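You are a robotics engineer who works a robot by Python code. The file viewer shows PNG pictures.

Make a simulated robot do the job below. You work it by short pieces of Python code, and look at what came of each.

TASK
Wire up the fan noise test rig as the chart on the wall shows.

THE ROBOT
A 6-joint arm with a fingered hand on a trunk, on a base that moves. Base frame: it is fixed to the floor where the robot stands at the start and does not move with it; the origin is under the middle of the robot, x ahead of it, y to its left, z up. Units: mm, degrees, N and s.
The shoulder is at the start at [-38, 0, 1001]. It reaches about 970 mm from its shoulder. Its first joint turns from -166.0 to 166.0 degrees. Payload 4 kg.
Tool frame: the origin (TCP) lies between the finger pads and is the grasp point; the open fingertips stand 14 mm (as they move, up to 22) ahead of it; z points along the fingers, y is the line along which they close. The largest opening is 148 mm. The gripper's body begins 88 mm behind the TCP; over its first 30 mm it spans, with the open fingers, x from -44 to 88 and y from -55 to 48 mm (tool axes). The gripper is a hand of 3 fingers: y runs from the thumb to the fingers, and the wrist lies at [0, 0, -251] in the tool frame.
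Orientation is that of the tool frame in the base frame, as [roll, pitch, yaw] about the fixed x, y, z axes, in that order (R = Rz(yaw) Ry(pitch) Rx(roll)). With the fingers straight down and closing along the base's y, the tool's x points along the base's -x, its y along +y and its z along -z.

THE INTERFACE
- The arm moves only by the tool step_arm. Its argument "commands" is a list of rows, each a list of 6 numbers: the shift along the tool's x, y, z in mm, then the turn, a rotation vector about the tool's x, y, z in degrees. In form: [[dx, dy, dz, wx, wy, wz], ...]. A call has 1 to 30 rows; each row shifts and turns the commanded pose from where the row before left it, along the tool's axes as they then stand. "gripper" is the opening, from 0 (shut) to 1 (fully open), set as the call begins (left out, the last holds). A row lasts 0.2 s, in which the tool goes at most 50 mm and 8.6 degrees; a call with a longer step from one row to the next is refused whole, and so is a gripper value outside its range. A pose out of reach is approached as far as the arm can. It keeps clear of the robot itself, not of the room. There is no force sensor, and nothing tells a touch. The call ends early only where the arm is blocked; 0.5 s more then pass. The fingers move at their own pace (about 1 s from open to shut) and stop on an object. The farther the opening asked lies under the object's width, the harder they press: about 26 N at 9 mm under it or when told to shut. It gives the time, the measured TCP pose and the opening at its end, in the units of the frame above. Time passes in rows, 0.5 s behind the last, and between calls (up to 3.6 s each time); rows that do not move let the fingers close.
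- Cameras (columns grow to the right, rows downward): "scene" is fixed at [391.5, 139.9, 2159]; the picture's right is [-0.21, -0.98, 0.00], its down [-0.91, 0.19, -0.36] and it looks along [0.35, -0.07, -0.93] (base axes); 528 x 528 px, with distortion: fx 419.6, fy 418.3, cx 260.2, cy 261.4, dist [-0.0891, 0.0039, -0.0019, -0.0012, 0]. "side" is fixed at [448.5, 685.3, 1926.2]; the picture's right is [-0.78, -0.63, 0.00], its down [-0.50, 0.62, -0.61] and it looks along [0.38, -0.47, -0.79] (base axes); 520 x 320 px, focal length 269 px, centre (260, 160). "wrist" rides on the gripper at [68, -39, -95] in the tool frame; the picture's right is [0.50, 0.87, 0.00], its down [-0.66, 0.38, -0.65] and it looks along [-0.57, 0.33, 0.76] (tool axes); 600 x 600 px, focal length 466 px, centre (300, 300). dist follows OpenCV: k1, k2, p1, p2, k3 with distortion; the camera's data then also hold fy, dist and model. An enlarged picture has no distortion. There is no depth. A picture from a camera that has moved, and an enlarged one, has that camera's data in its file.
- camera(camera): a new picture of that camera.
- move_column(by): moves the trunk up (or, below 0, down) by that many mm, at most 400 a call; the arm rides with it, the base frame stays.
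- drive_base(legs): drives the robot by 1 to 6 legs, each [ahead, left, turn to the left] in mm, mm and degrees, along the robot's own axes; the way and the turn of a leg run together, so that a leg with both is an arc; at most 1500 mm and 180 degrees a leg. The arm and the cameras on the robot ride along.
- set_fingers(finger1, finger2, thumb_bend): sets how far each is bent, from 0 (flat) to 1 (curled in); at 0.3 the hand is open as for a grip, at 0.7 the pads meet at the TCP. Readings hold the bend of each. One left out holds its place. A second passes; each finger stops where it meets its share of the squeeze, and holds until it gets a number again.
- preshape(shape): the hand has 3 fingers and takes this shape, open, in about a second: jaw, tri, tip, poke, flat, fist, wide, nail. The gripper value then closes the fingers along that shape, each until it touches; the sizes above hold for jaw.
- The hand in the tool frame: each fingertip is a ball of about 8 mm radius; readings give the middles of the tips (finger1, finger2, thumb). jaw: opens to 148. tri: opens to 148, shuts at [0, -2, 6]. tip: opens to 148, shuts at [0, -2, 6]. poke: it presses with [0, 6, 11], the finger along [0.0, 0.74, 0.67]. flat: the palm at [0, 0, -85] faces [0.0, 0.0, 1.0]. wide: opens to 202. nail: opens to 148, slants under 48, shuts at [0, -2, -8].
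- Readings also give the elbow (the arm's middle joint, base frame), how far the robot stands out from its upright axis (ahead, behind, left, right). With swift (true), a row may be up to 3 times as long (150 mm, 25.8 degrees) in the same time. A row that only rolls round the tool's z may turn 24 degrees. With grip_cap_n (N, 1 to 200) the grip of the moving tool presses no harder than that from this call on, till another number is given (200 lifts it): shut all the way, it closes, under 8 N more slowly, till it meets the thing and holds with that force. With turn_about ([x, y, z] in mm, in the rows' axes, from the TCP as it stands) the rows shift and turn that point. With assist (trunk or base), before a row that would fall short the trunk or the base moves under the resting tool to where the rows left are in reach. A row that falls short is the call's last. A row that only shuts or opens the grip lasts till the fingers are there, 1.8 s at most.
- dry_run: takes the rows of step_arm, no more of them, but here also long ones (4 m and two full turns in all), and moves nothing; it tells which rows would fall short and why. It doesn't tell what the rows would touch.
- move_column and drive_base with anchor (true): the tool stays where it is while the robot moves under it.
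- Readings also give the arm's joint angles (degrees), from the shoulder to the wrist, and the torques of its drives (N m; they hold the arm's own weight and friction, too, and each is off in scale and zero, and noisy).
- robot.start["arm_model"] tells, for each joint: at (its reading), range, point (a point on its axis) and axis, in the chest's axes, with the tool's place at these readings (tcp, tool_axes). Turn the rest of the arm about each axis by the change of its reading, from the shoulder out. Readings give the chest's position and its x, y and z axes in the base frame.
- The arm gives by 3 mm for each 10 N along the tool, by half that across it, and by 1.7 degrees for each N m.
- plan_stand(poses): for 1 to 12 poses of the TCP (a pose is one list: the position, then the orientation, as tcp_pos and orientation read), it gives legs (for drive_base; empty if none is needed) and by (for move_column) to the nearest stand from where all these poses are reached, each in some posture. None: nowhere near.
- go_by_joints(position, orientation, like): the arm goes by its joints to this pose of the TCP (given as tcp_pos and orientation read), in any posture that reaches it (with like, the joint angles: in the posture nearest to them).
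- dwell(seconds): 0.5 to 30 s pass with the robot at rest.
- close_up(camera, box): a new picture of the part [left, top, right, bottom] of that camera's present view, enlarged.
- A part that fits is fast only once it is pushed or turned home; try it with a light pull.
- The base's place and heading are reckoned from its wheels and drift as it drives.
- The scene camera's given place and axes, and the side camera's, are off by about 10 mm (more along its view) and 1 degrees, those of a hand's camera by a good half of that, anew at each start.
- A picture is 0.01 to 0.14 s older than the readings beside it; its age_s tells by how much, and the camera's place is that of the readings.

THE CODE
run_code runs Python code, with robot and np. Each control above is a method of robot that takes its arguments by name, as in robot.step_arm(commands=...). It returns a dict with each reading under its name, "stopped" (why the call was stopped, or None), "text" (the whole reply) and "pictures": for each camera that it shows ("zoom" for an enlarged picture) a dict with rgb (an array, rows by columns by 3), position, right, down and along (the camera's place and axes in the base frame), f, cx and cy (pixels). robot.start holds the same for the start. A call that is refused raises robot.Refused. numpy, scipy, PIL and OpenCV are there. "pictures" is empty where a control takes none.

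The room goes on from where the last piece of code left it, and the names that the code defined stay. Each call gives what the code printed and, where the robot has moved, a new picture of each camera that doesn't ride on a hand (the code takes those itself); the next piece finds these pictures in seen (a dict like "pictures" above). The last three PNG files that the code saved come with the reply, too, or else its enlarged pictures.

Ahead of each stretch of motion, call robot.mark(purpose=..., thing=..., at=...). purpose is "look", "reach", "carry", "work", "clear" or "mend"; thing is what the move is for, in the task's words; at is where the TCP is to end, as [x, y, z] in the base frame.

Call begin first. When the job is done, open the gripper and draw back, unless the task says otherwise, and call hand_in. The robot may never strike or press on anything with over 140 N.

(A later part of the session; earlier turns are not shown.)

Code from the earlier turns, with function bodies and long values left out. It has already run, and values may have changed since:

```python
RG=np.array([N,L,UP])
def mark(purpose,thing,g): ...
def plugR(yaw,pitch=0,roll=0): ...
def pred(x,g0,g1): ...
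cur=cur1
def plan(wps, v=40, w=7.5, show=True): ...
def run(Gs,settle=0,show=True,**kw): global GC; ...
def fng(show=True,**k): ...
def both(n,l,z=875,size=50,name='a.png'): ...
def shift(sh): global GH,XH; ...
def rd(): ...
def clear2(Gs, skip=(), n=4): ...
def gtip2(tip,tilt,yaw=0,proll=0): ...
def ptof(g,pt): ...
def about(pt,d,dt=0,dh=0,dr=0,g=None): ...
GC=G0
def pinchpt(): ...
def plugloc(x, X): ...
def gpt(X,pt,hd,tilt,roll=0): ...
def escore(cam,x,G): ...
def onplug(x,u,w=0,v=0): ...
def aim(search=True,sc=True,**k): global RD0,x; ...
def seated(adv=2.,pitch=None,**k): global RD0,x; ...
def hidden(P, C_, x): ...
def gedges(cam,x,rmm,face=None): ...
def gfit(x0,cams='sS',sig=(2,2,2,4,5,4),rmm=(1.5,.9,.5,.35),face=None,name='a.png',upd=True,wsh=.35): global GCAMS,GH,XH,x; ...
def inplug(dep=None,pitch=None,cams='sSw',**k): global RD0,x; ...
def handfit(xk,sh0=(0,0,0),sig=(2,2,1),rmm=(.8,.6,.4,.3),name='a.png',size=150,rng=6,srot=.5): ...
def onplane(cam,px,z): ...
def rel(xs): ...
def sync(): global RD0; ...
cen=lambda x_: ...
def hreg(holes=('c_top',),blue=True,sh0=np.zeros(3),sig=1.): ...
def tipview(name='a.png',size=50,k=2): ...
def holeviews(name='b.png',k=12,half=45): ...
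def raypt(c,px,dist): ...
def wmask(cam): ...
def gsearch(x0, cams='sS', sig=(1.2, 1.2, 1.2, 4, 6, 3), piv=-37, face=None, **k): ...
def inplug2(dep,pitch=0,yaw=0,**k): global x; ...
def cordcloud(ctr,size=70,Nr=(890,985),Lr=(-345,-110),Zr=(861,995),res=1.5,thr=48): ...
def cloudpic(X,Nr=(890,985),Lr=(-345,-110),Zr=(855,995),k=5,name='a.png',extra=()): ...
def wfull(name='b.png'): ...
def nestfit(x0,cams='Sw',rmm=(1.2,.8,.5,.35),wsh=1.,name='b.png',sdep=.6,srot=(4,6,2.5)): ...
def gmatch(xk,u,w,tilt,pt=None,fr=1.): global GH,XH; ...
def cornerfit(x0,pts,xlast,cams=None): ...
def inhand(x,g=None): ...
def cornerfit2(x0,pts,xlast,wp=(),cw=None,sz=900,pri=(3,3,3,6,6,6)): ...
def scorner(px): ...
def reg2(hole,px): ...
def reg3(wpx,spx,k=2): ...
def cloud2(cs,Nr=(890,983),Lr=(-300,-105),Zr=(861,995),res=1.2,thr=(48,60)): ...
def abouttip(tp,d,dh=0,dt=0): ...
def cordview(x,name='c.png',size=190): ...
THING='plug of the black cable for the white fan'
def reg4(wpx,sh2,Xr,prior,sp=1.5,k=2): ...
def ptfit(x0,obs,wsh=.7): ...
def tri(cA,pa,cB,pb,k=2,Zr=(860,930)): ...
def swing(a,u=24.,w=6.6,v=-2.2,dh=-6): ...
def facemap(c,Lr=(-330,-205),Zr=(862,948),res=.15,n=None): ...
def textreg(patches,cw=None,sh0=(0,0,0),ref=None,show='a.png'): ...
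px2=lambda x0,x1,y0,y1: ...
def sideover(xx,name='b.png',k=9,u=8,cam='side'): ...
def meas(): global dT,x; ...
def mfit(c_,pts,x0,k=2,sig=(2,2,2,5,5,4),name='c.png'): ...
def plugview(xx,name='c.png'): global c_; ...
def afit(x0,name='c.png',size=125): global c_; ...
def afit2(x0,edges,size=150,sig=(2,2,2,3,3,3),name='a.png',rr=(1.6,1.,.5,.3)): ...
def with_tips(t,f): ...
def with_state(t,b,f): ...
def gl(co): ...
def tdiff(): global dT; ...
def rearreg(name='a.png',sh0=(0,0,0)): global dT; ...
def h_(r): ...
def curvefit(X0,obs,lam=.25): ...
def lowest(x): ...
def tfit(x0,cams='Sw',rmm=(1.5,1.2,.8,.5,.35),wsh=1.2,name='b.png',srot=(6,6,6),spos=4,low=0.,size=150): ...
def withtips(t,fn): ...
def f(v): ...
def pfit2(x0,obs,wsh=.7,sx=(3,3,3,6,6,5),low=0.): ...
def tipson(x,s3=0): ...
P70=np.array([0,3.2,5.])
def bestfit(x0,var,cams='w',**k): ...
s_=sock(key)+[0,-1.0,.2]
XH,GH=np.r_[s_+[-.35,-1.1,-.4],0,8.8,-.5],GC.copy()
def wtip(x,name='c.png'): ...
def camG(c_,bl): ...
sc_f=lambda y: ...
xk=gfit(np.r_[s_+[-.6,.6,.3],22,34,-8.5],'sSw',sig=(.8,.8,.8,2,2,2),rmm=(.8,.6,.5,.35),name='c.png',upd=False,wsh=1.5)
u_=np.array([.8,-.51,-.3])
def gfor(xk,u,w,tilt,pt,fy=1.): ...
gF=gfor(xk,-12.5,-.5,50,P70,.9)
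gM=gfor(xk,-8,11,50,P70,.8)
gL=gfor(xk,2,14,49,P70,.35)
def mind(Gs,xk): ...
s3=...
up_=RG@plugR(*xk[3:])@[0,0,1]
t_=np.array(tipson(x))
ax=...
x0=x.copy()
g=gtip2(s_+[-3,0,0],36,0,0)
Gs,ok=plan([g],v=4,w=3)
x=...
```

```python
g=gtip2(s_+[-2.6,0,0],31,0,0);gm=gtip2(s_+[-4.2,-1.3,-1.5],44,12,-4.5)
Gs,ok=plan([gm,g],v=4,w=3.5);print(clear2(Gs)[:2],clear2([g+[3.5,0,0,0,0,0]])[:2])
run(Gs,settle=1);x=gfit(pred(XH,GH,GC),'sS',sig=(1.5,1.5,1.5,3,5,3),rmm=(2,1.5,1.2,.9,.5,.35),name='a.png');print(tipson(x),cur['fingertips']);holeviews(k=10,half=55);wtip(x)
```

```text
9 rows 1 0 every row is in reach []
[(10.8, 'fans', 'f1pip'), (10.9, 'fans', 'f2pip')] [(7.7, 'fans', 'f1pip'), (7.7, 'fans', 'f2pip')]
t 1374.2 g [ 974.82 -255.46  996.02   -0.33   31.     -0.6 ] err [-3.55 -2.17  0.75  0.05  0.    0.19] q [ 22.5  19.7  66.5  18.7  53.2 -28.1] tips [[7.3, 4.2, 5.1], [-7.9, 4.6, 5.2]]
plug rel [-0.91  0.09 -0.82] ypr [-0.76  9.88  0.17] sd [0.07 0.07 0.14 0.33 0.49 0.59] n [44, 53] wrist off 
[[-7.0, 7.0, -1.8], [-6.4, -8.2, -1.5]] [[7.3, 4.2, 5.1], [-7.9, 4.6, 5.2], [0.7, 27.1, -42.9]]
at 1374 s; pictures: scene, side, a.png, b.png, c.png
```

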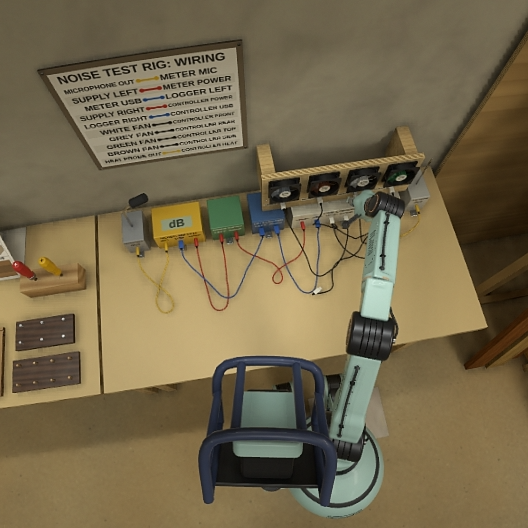

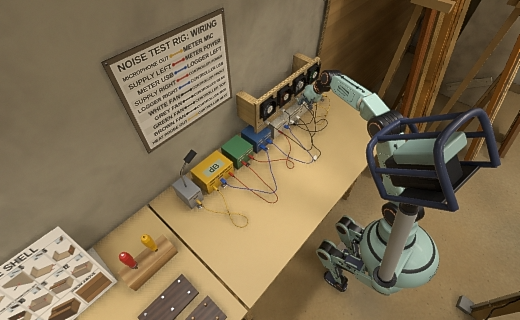

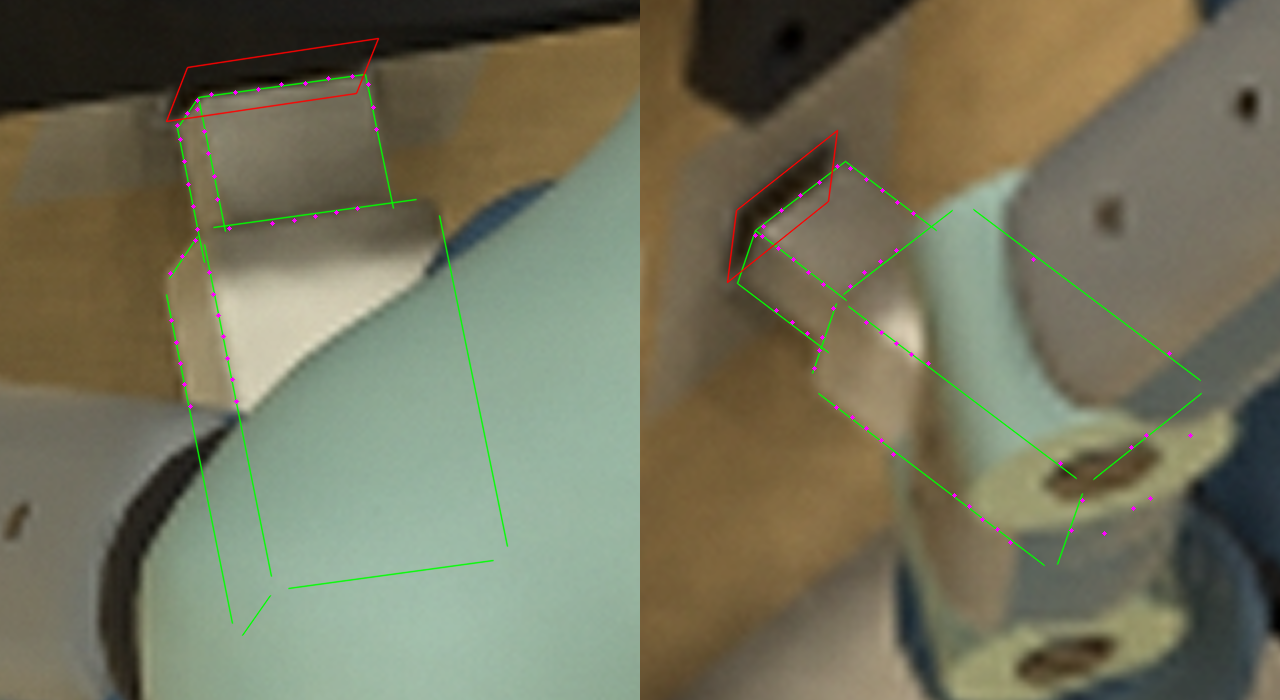

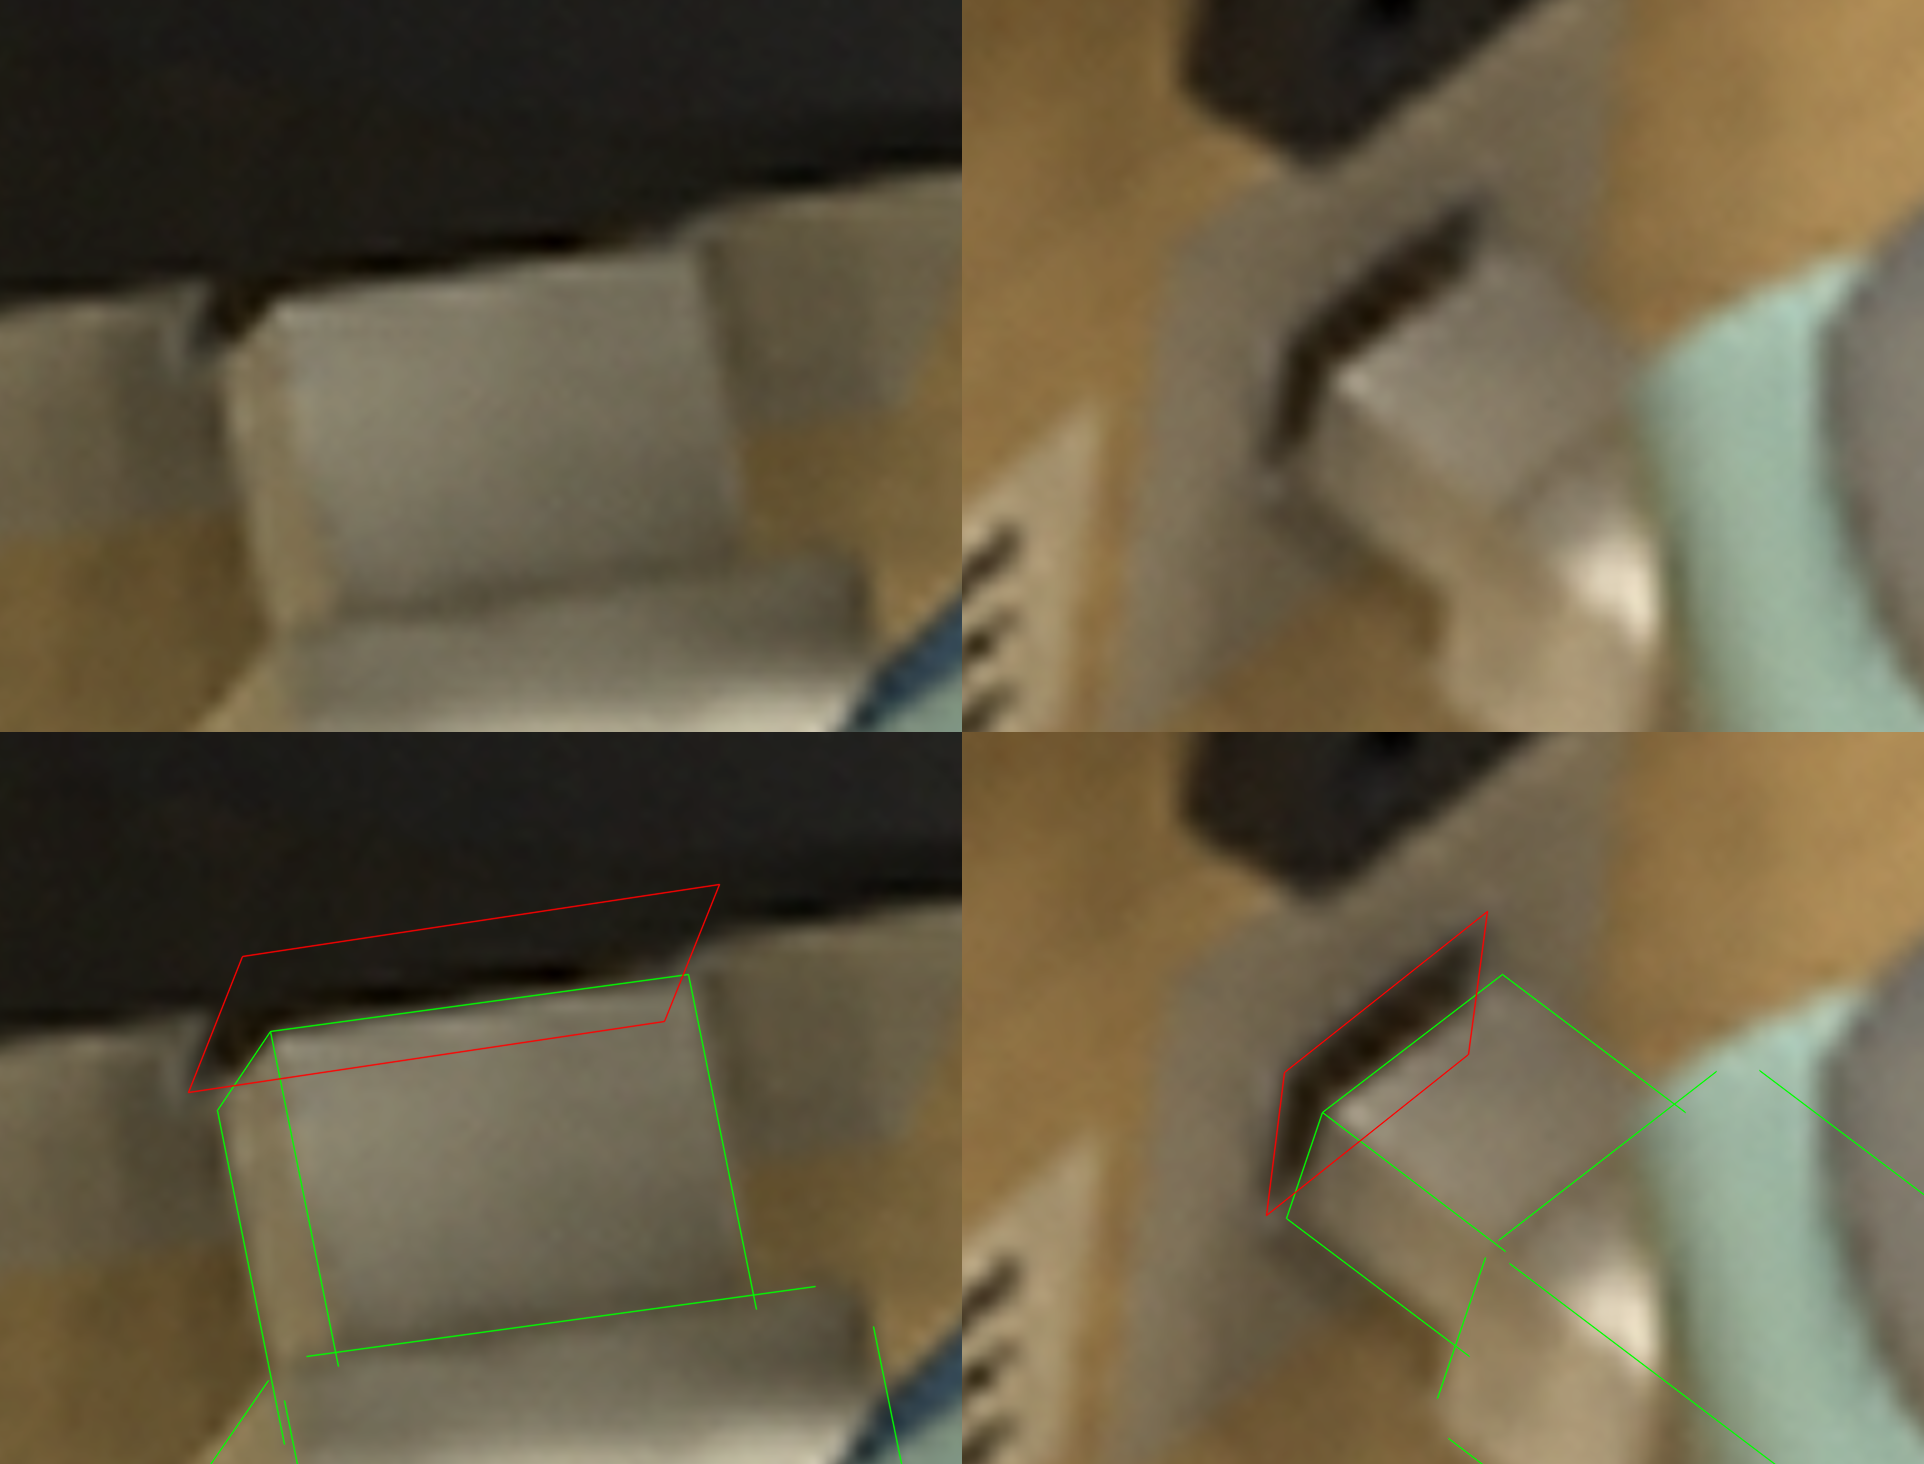

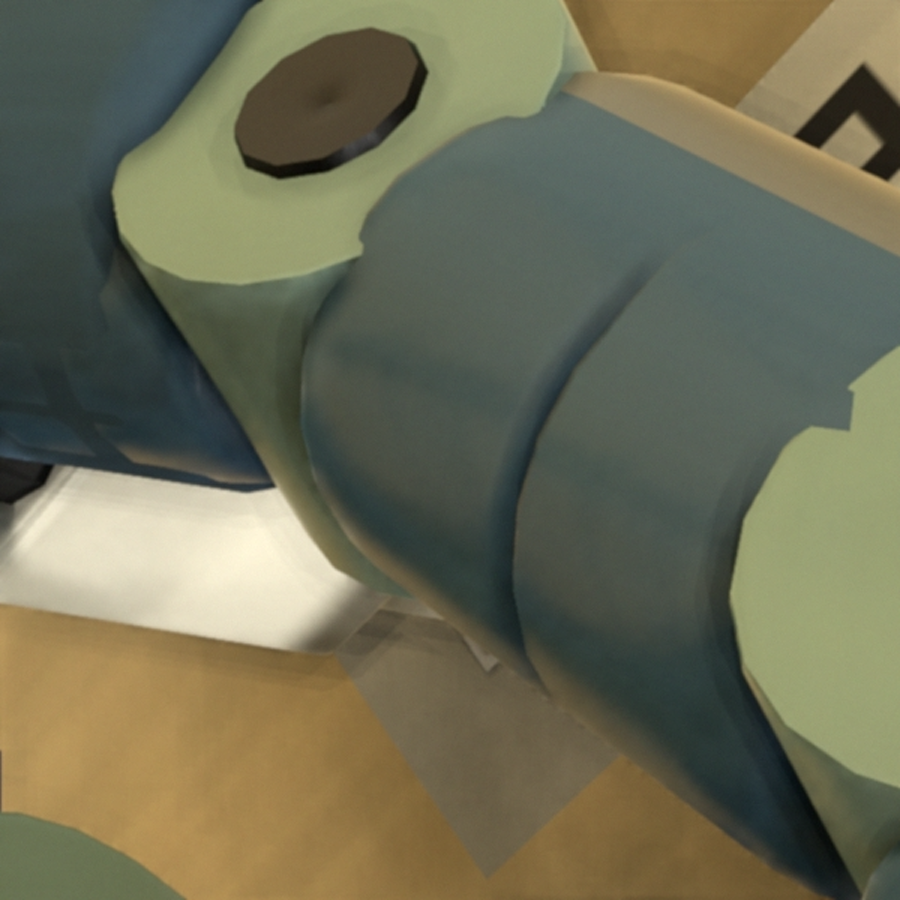

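```python
G0=GC.copy()
run(np.array([G0+np.r_[d_,0,0,0] for d_ in ([0,.05,.95],[.3,.05,1.],[1.4,.05,1.],[2.6,.05,1.05],[3.9,.05,1.25])]),settle=0)
x=gfit(np.r_[s_+[1,0,0],-.5,9.5,0],'sS',sig=(1.,.5,.5,1.5,3,1.5),rmm=(1.2,.9,.7,.5,.35),face=s_[0],name='c.png');print(tipson(x),cur['joint torques'],cur['fingertips'][:2]);holeviews(k=10,half=55)
if x[0]-s_[0]>.55 and np.abs(x[1:3]-s_[1:]).max()<.7:
    pp=pinchpt();dz=37*np.sin(np.radians(x[4]));print('dz',dz)
    run(np.array([about(pp,np.array([1.1*f,0,dz*.55*f]),dt=5*f) for f in (.25,.5,.75,1)]))
    x=gfit(np.r_[s_+[1.3,0,0],-.5,x[4]*.45,0],'sS',sig=(1.,.4,.4,1.5,4,1.5),rmm=(1.5,1.2,.9,.7,.5,.35),face=s_[0],name='a.png');print(tipson(x),cur['joint torques'],cur['fingertips'][:2]);cordview(x,'c.png')
```

```text
t 1375.5 g [ 979.44 -255.33  997.62   -0.23   30.9    -0.5 ] err [-2.83 -2.09  1.1   0.15 -0.1   0.29] q [ 22.3  20.3  65.1  18.4  53.8 -27.7] tips [[7.3, 4.2, 5.1], [-8.2, 3.5, 5.4]]
plug rel [1.17 0.05 0.31] ypr [-0.06  9.67 -1.13] sd [0.09 0.14 0.25 0.62 0.86 0.78] n [21, 33] wrist off 
[[-5.0, 7.6, -2.0], [-5.6, -7.9, -2.6]] [2.45, -20.92, 0.46, -8.92, 0.54, -1.24, 0.08] [[7.3, 4.2, 5.1], [-8.2, 3.5, 5.4]]
dz 6.214946729975045
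t 1376.6 g [ 978.72 -254.66 1000.37   -0.23   35.6    -0.8 ] err [-3.51 -1.42  0.8   0.15 -0.4  -0.01] q [ 22.9  17.6  71.2  22.6  46.8 -31.8] tips [[8.3, 2.5, 5.1], [-8.2, 3.5, 5.4]]
plug rel [1.44 0.26 0.4 ] ypr [ 0.26  5.63 -0.77] sd [0.08 0.13 0.23 0.47 0.75 0.64] n [32, 32] wrist off 
[[-5.1, 8.6, -2.1], [-4.2, -8.0, -1.8]] [2.79, -20.19, 0.46, -9.07, 0.61, -1.19, 0.11] [[8.3, 2.5, 5.1], [-8.2, 3.5, 5.4]]
at 1377 s; pictures: scene, side, b.png, a.png, c.png
```

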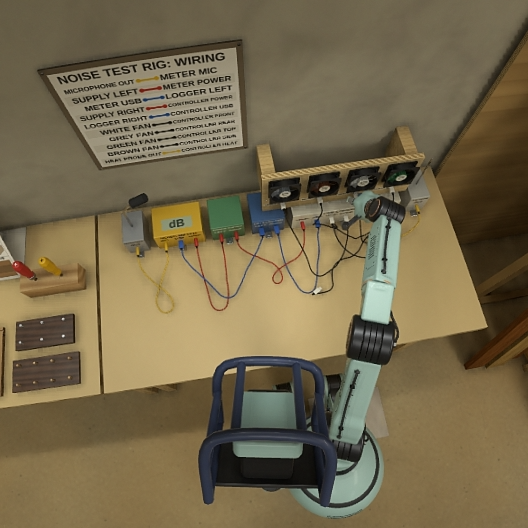

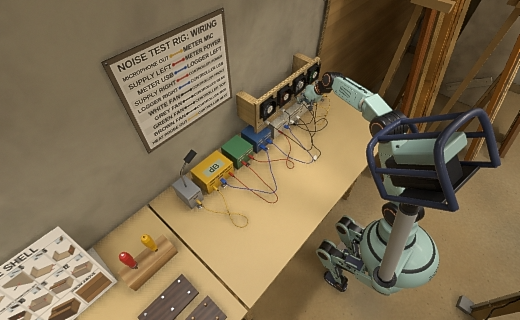

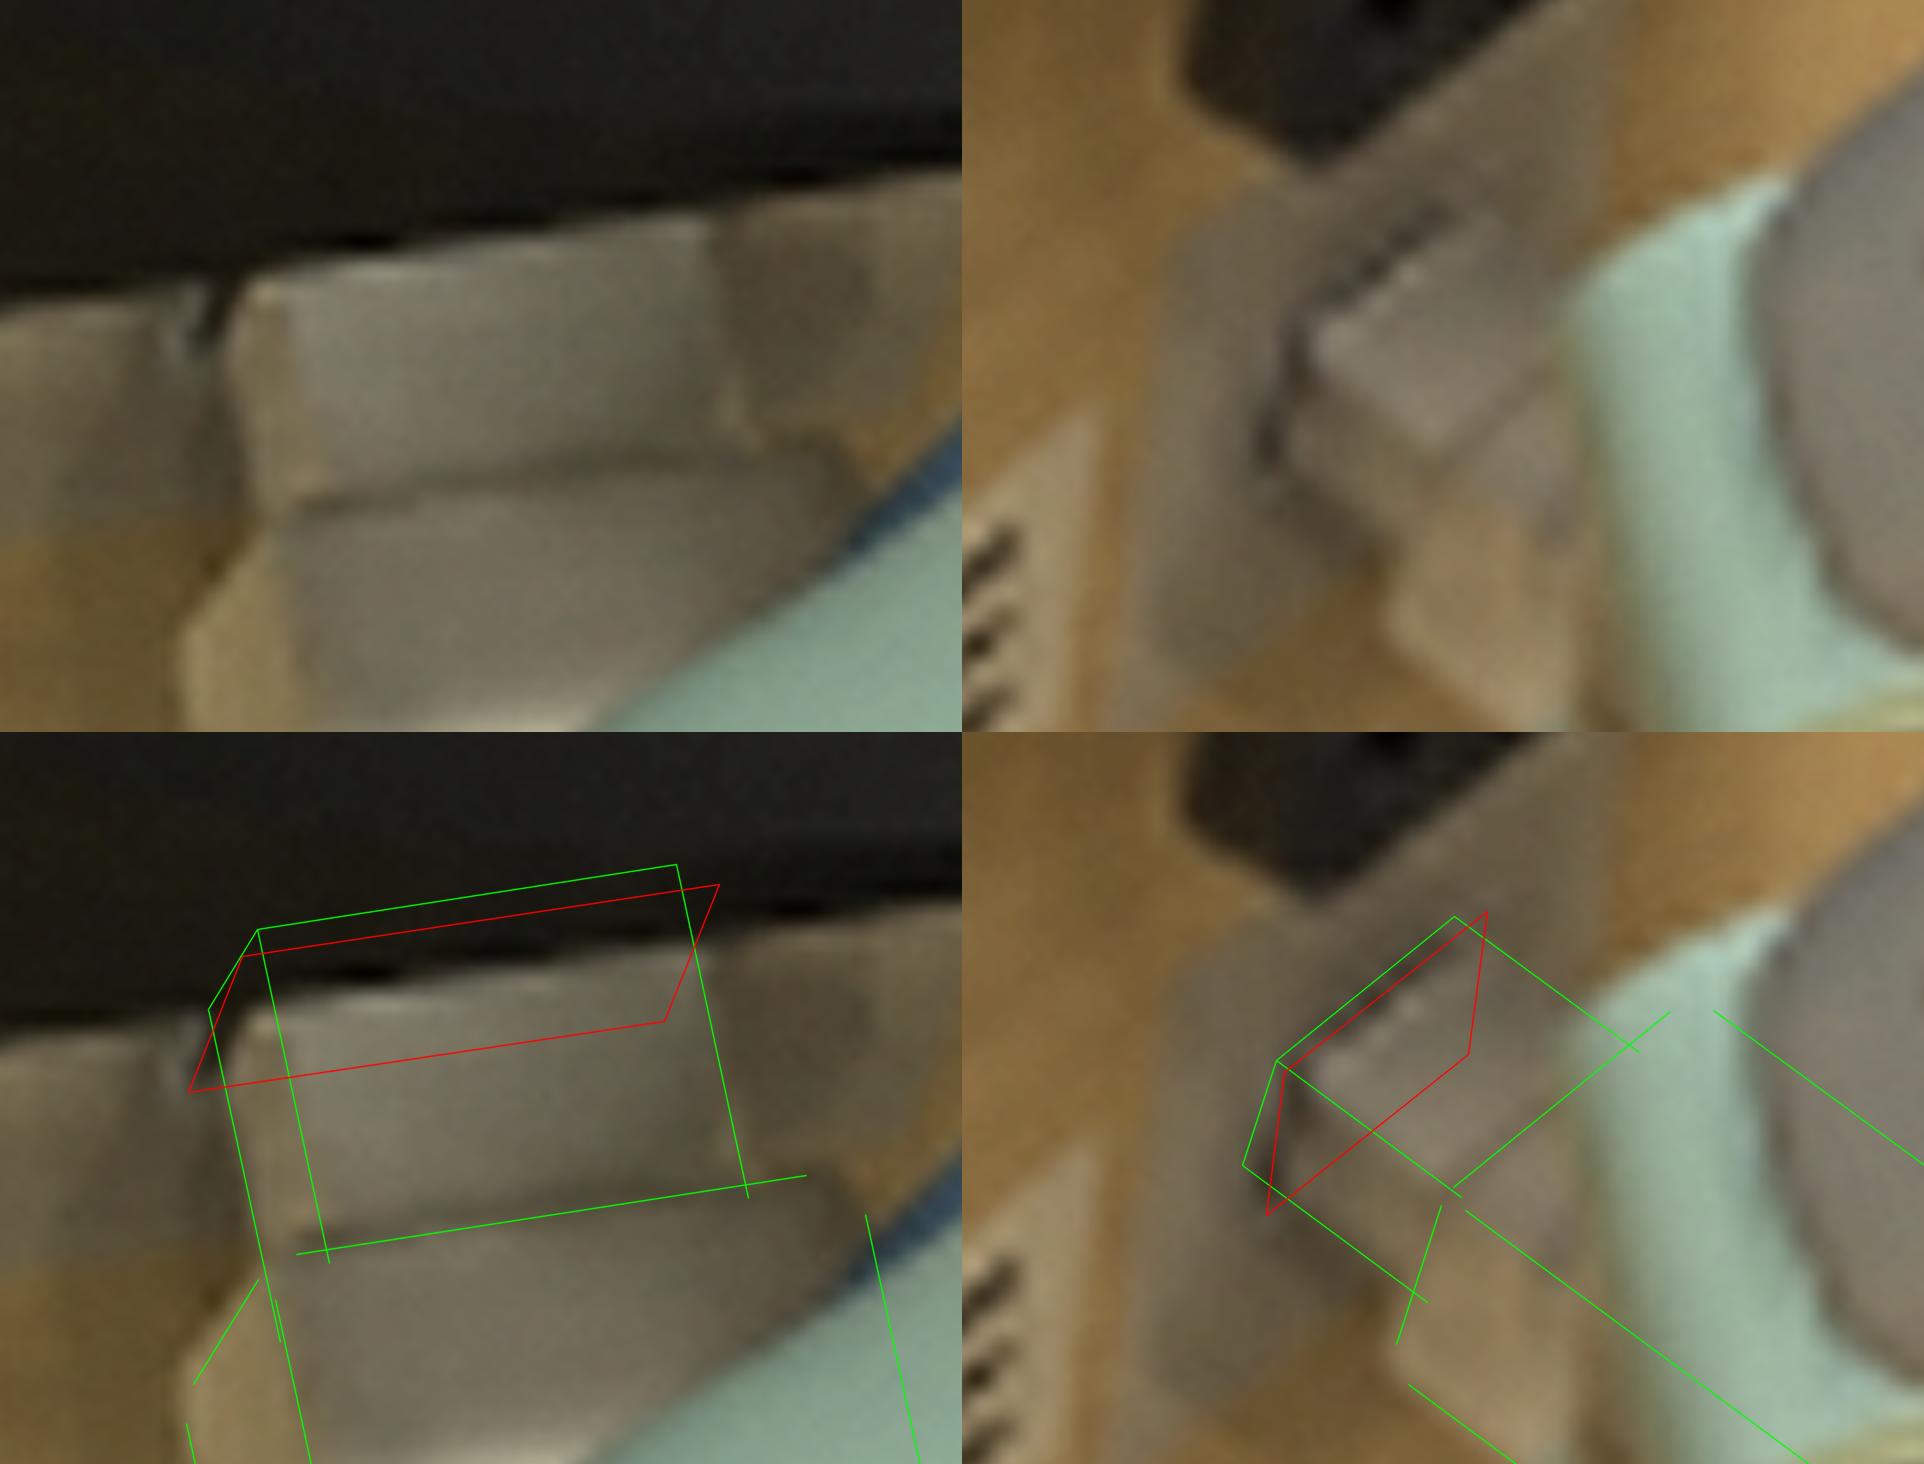

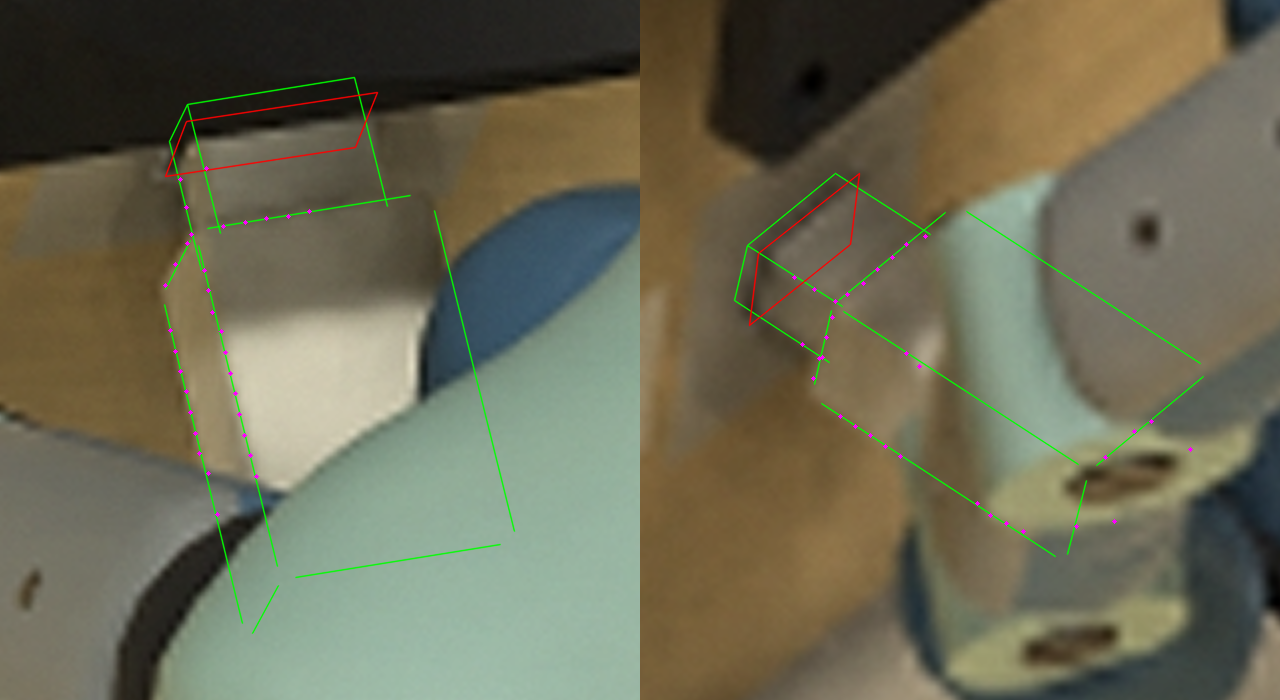

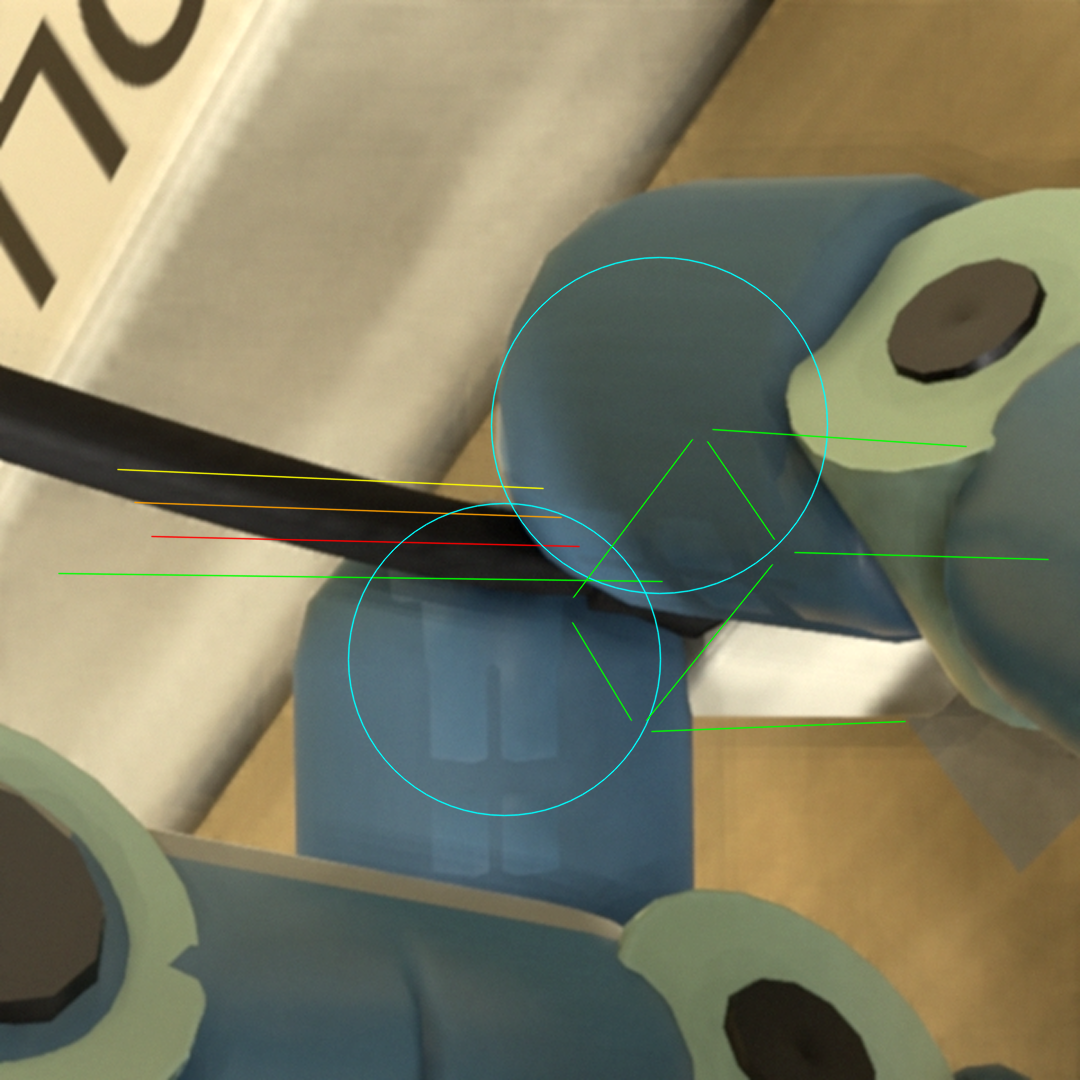

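```python
import linecache,inspect,re
pp=pinchpt();Gs=np.array([about(pp,np.array([1.0*f,0,3.5*f]),dt=8.5*f) for f in (.17,.34,.5,.67,.84,1)])
print(clear2(Gs)[:2],clear2([Gs[-1]+[5,0,1,0,0,0],Gs[-1]+[10,0,1.5,0,0,0]])[:2])
run(Gs)
x=gfit(np.r_[s_+[1.8,0,0],0,1,0],'sS',sig=(1.,.4,.4,1.5,4,1.5),rmm=(1.5,1.2,.9,.7,.5,.35),face=s_[0],name='a.png');print(GC,tipson(x),cur['joint torques'],cur['fingertips'][:2]);holeviews(k=10,half=55);cordview(x,'c.png')
for d in (5,10,15,20):print(d,clear2([GC+[d,0,1.5,0,0,0]])[:2])
```

```text
[(7.8, 'fans', 'thtip'), (9.8, 'fans', 'f1pip')] [(1.1, 'fans', 'thtip'), (4.1, 'fans', 'f1pip')]
t 1378.1 g [ 976.15 -255.54 1003.36   -0.33   44.1    -1.1 ] err [-5.16 -2.31  1.06  0.05 -0.4  -0.31] q [ 24.   13.8  80.9  35.   35.3 -43.8] tips [[9.0, 0.9, 4.8], [-8.2, 1.0, 6.0]]
plug rel [1.74 0.18 0.59] ypr [0.76 0.88 0.85] sd [0.07 0.11 0.18 0.37 0.68 0.5 ] n [43, 41] wrist off 
[ 981.3  -253.23 1002.31   -0.38   44.5    -0.79] [[-5.3, 9.6, -2.9], [-4.7, -7.7, -3.2]] [2.39, -21.01, 0.39, -10.22, 0.92, -1.56, 0.08] [[9.0, 0.9, 4.8], [-8.2, 1.0, 6.0]]
5 [(5.1, 'fans', 'thtip'), (9.1, 'fans', 'f1pip')]
10 [(1.1, 'fans', 'thtip'), (4.2, 'fans', 'f1pip')]
15 [(-1.4, 'fans', 'thtip'), (-0.7, 'fans', 'f1pip')]
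20 [(-5.4, 'fans', 'f1pip'), (-4.9, 'fans', 'f2pip')]
at 1378 s; pictures: scene, side, a.png, b.png, c.png
```

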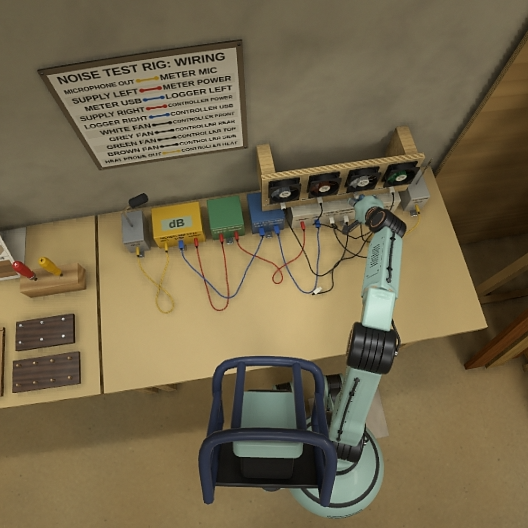

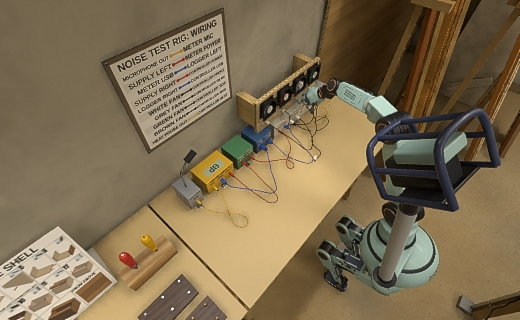

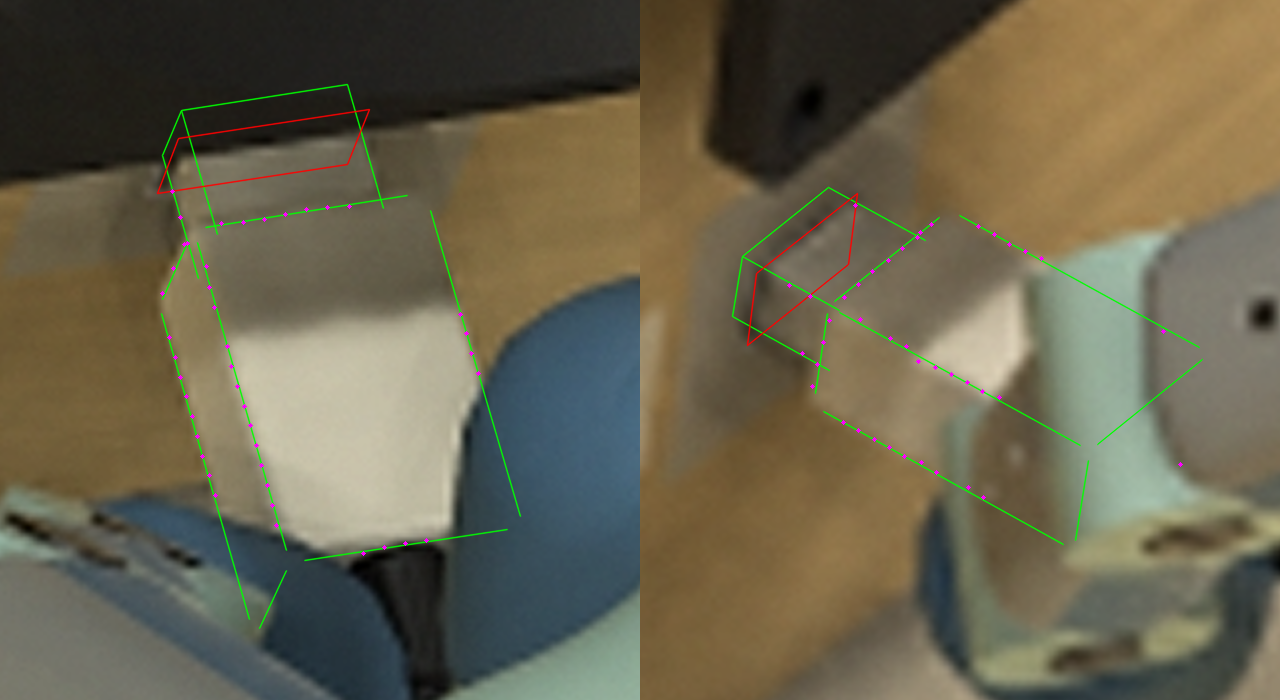

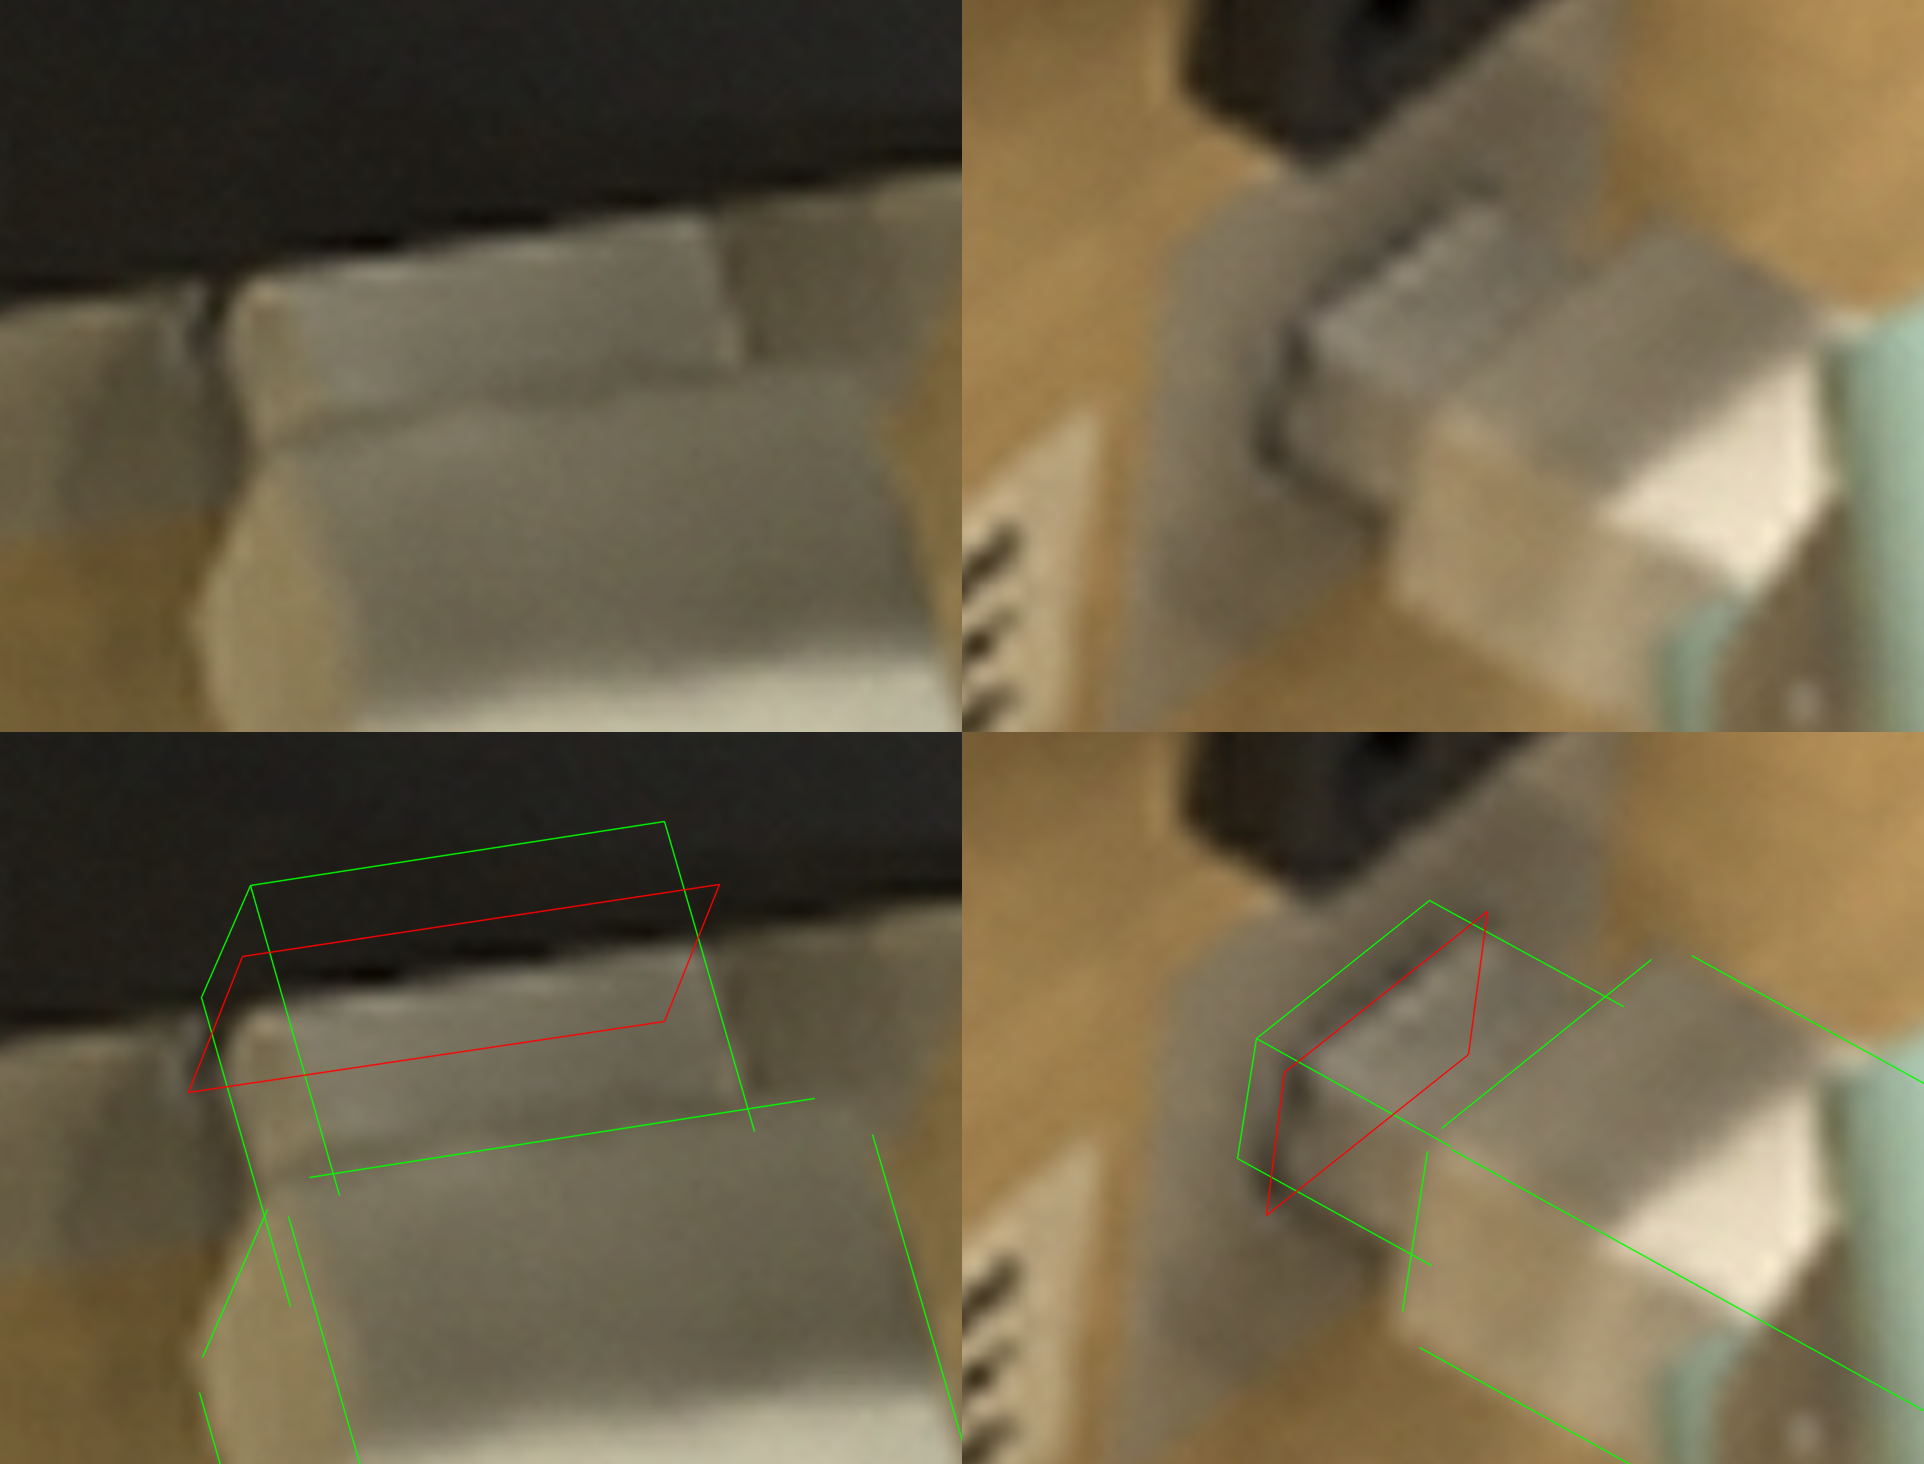

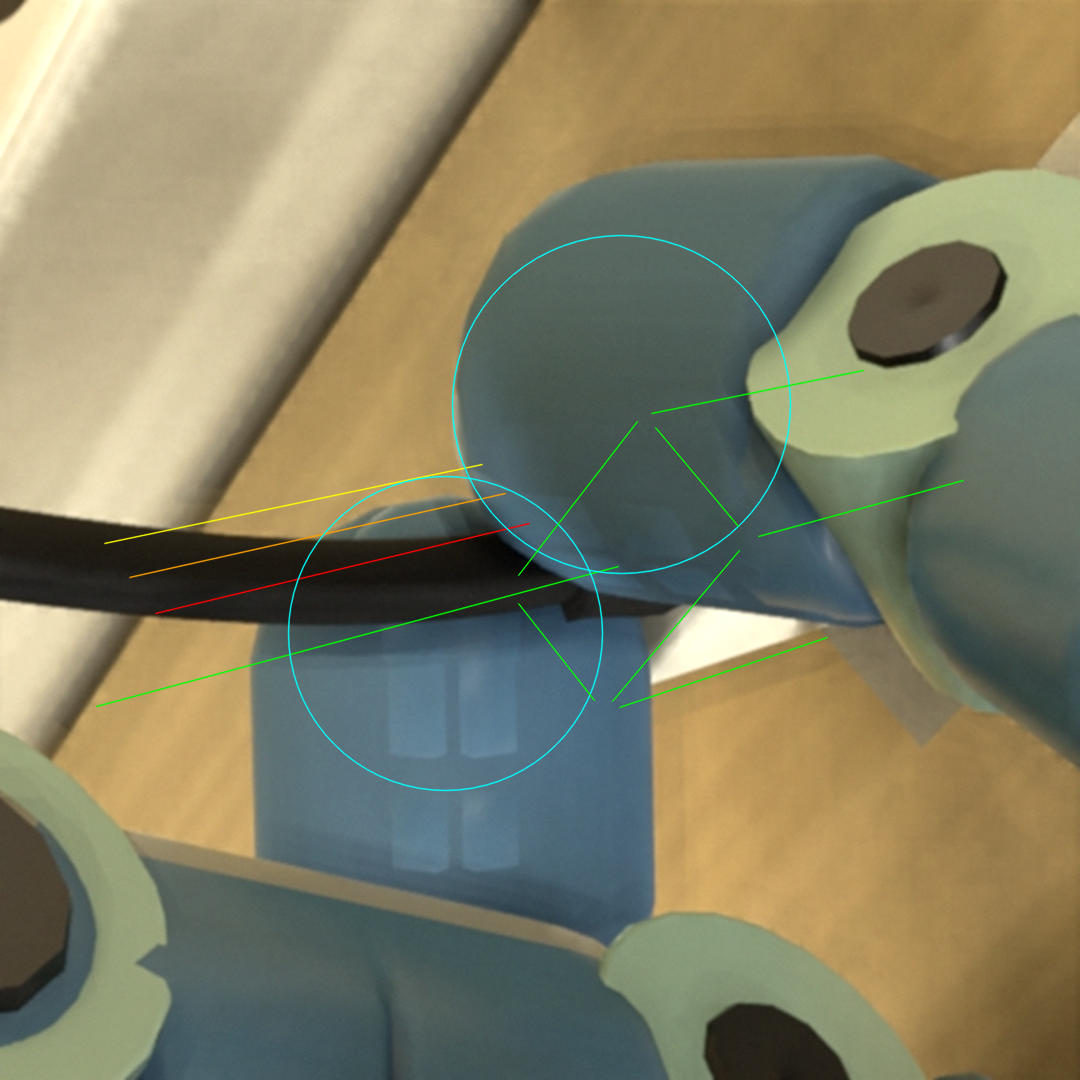

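```python
pp=pinchpt();Gs=np.array([about(pp,np.array([5.*f,0,.6*f]),dt=2.5*f) for f in (.2,.4,.6,.8,1)])
run(Gs)
x=gfit(np.r_[s_+[3,0,0],0,1,0],'sS',sig=(1.5,.4,.4,1.5,3,1.5),rmm=(2,1.5,1.2,.9,.7,.5,.35),face=s_[0],name='c.png');print(tipson(x),cur['joint torques'],cur['fingertips'][:2])
if x[0]-s_[0]>1.5 and abs(x[4])<4.5 and abs(x[3])<3.5:
    G0=GC.copy();dz=np.clip(.6+.35*x[4],-.5,1.5);run(np.array([G0+np.r_[5*f,0,dz*f,0,0,0] for f in (.2,.4,.6,.8,1)]))
    x=gfit(np.r_[x[:3]+[2.5,0,0],0,1,0],'sS',sig=(2,.4,.4,1.5,3,1.5),rmm=(2.5,2,1.5,1.2,.9,.7,.5,.35),face=s_[0],name='a.png');print(tipson(x),cur['joint torques'],cur['fingertips'][:2])
holeviews(k=10,half=55);print(clear2([GC])[:2])
```

```text
t 1379.3 g [ 980.24 -255.66 1002.85   -0.13   46.3    -0.8 ] err [-5.45 -2.43  0.16  0.25 -0.7  -0.01] q [ 24.1  13.5  82.5  39.   32.8 -47.5] tips [[9.1, 0.0, 3.8], [-8.3, -0.4, 3.1]]
plug rel [3.37 0.17 0.26] ypr [ 0.4   0.35 -0.53] sd [0.07 0.12 0.17 0.4  0.57 0.48] n [44, 40] wrist off 
[[-3.3, 9.5, -2.1], [-4.3, -7.9, -1.8]] [1.01, -20.12, 0.81, -11.41, 1.31, -1.84, 0.09] [[9.1, 0.0, 3.8], [-8.3, -0.4, 3.1]]
t 1380.7 g [ 985.58 -256.97 1003.75   -0.23   46.5    -0.8 ] err [-5.11 -3.74  0.34  0.15 -0.5  -0.01] q [ 23.9  14.2  81.4  38.7  32.8 -47.1] tips [[9.2, -0.5, 4.4], [-8.8, -1.3, 4.1]]
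plug rel [8.19 0.28 0.8 ] ypr [ 0.96  2.52 -0.94] sd [0.1  0.16 0.24 0.51 0.73 0.66] n [25, 23] wrist off 
[[-3.0, 9.8, -1.4], [-4.2, -8.2, -1.7]] [0.9, -19.72, 0.36, -10.84, 1.27, -1.77, 0.06] [[9.2, -0.5, 4.4], [-8.8, -1.3, 4.1]]
[(2.8, 'fans', 'thtip'), (6.4, 'fans', 'f1pip')]
at 1381 s; pictures: scene, side, c.png, a.png, b.png
```

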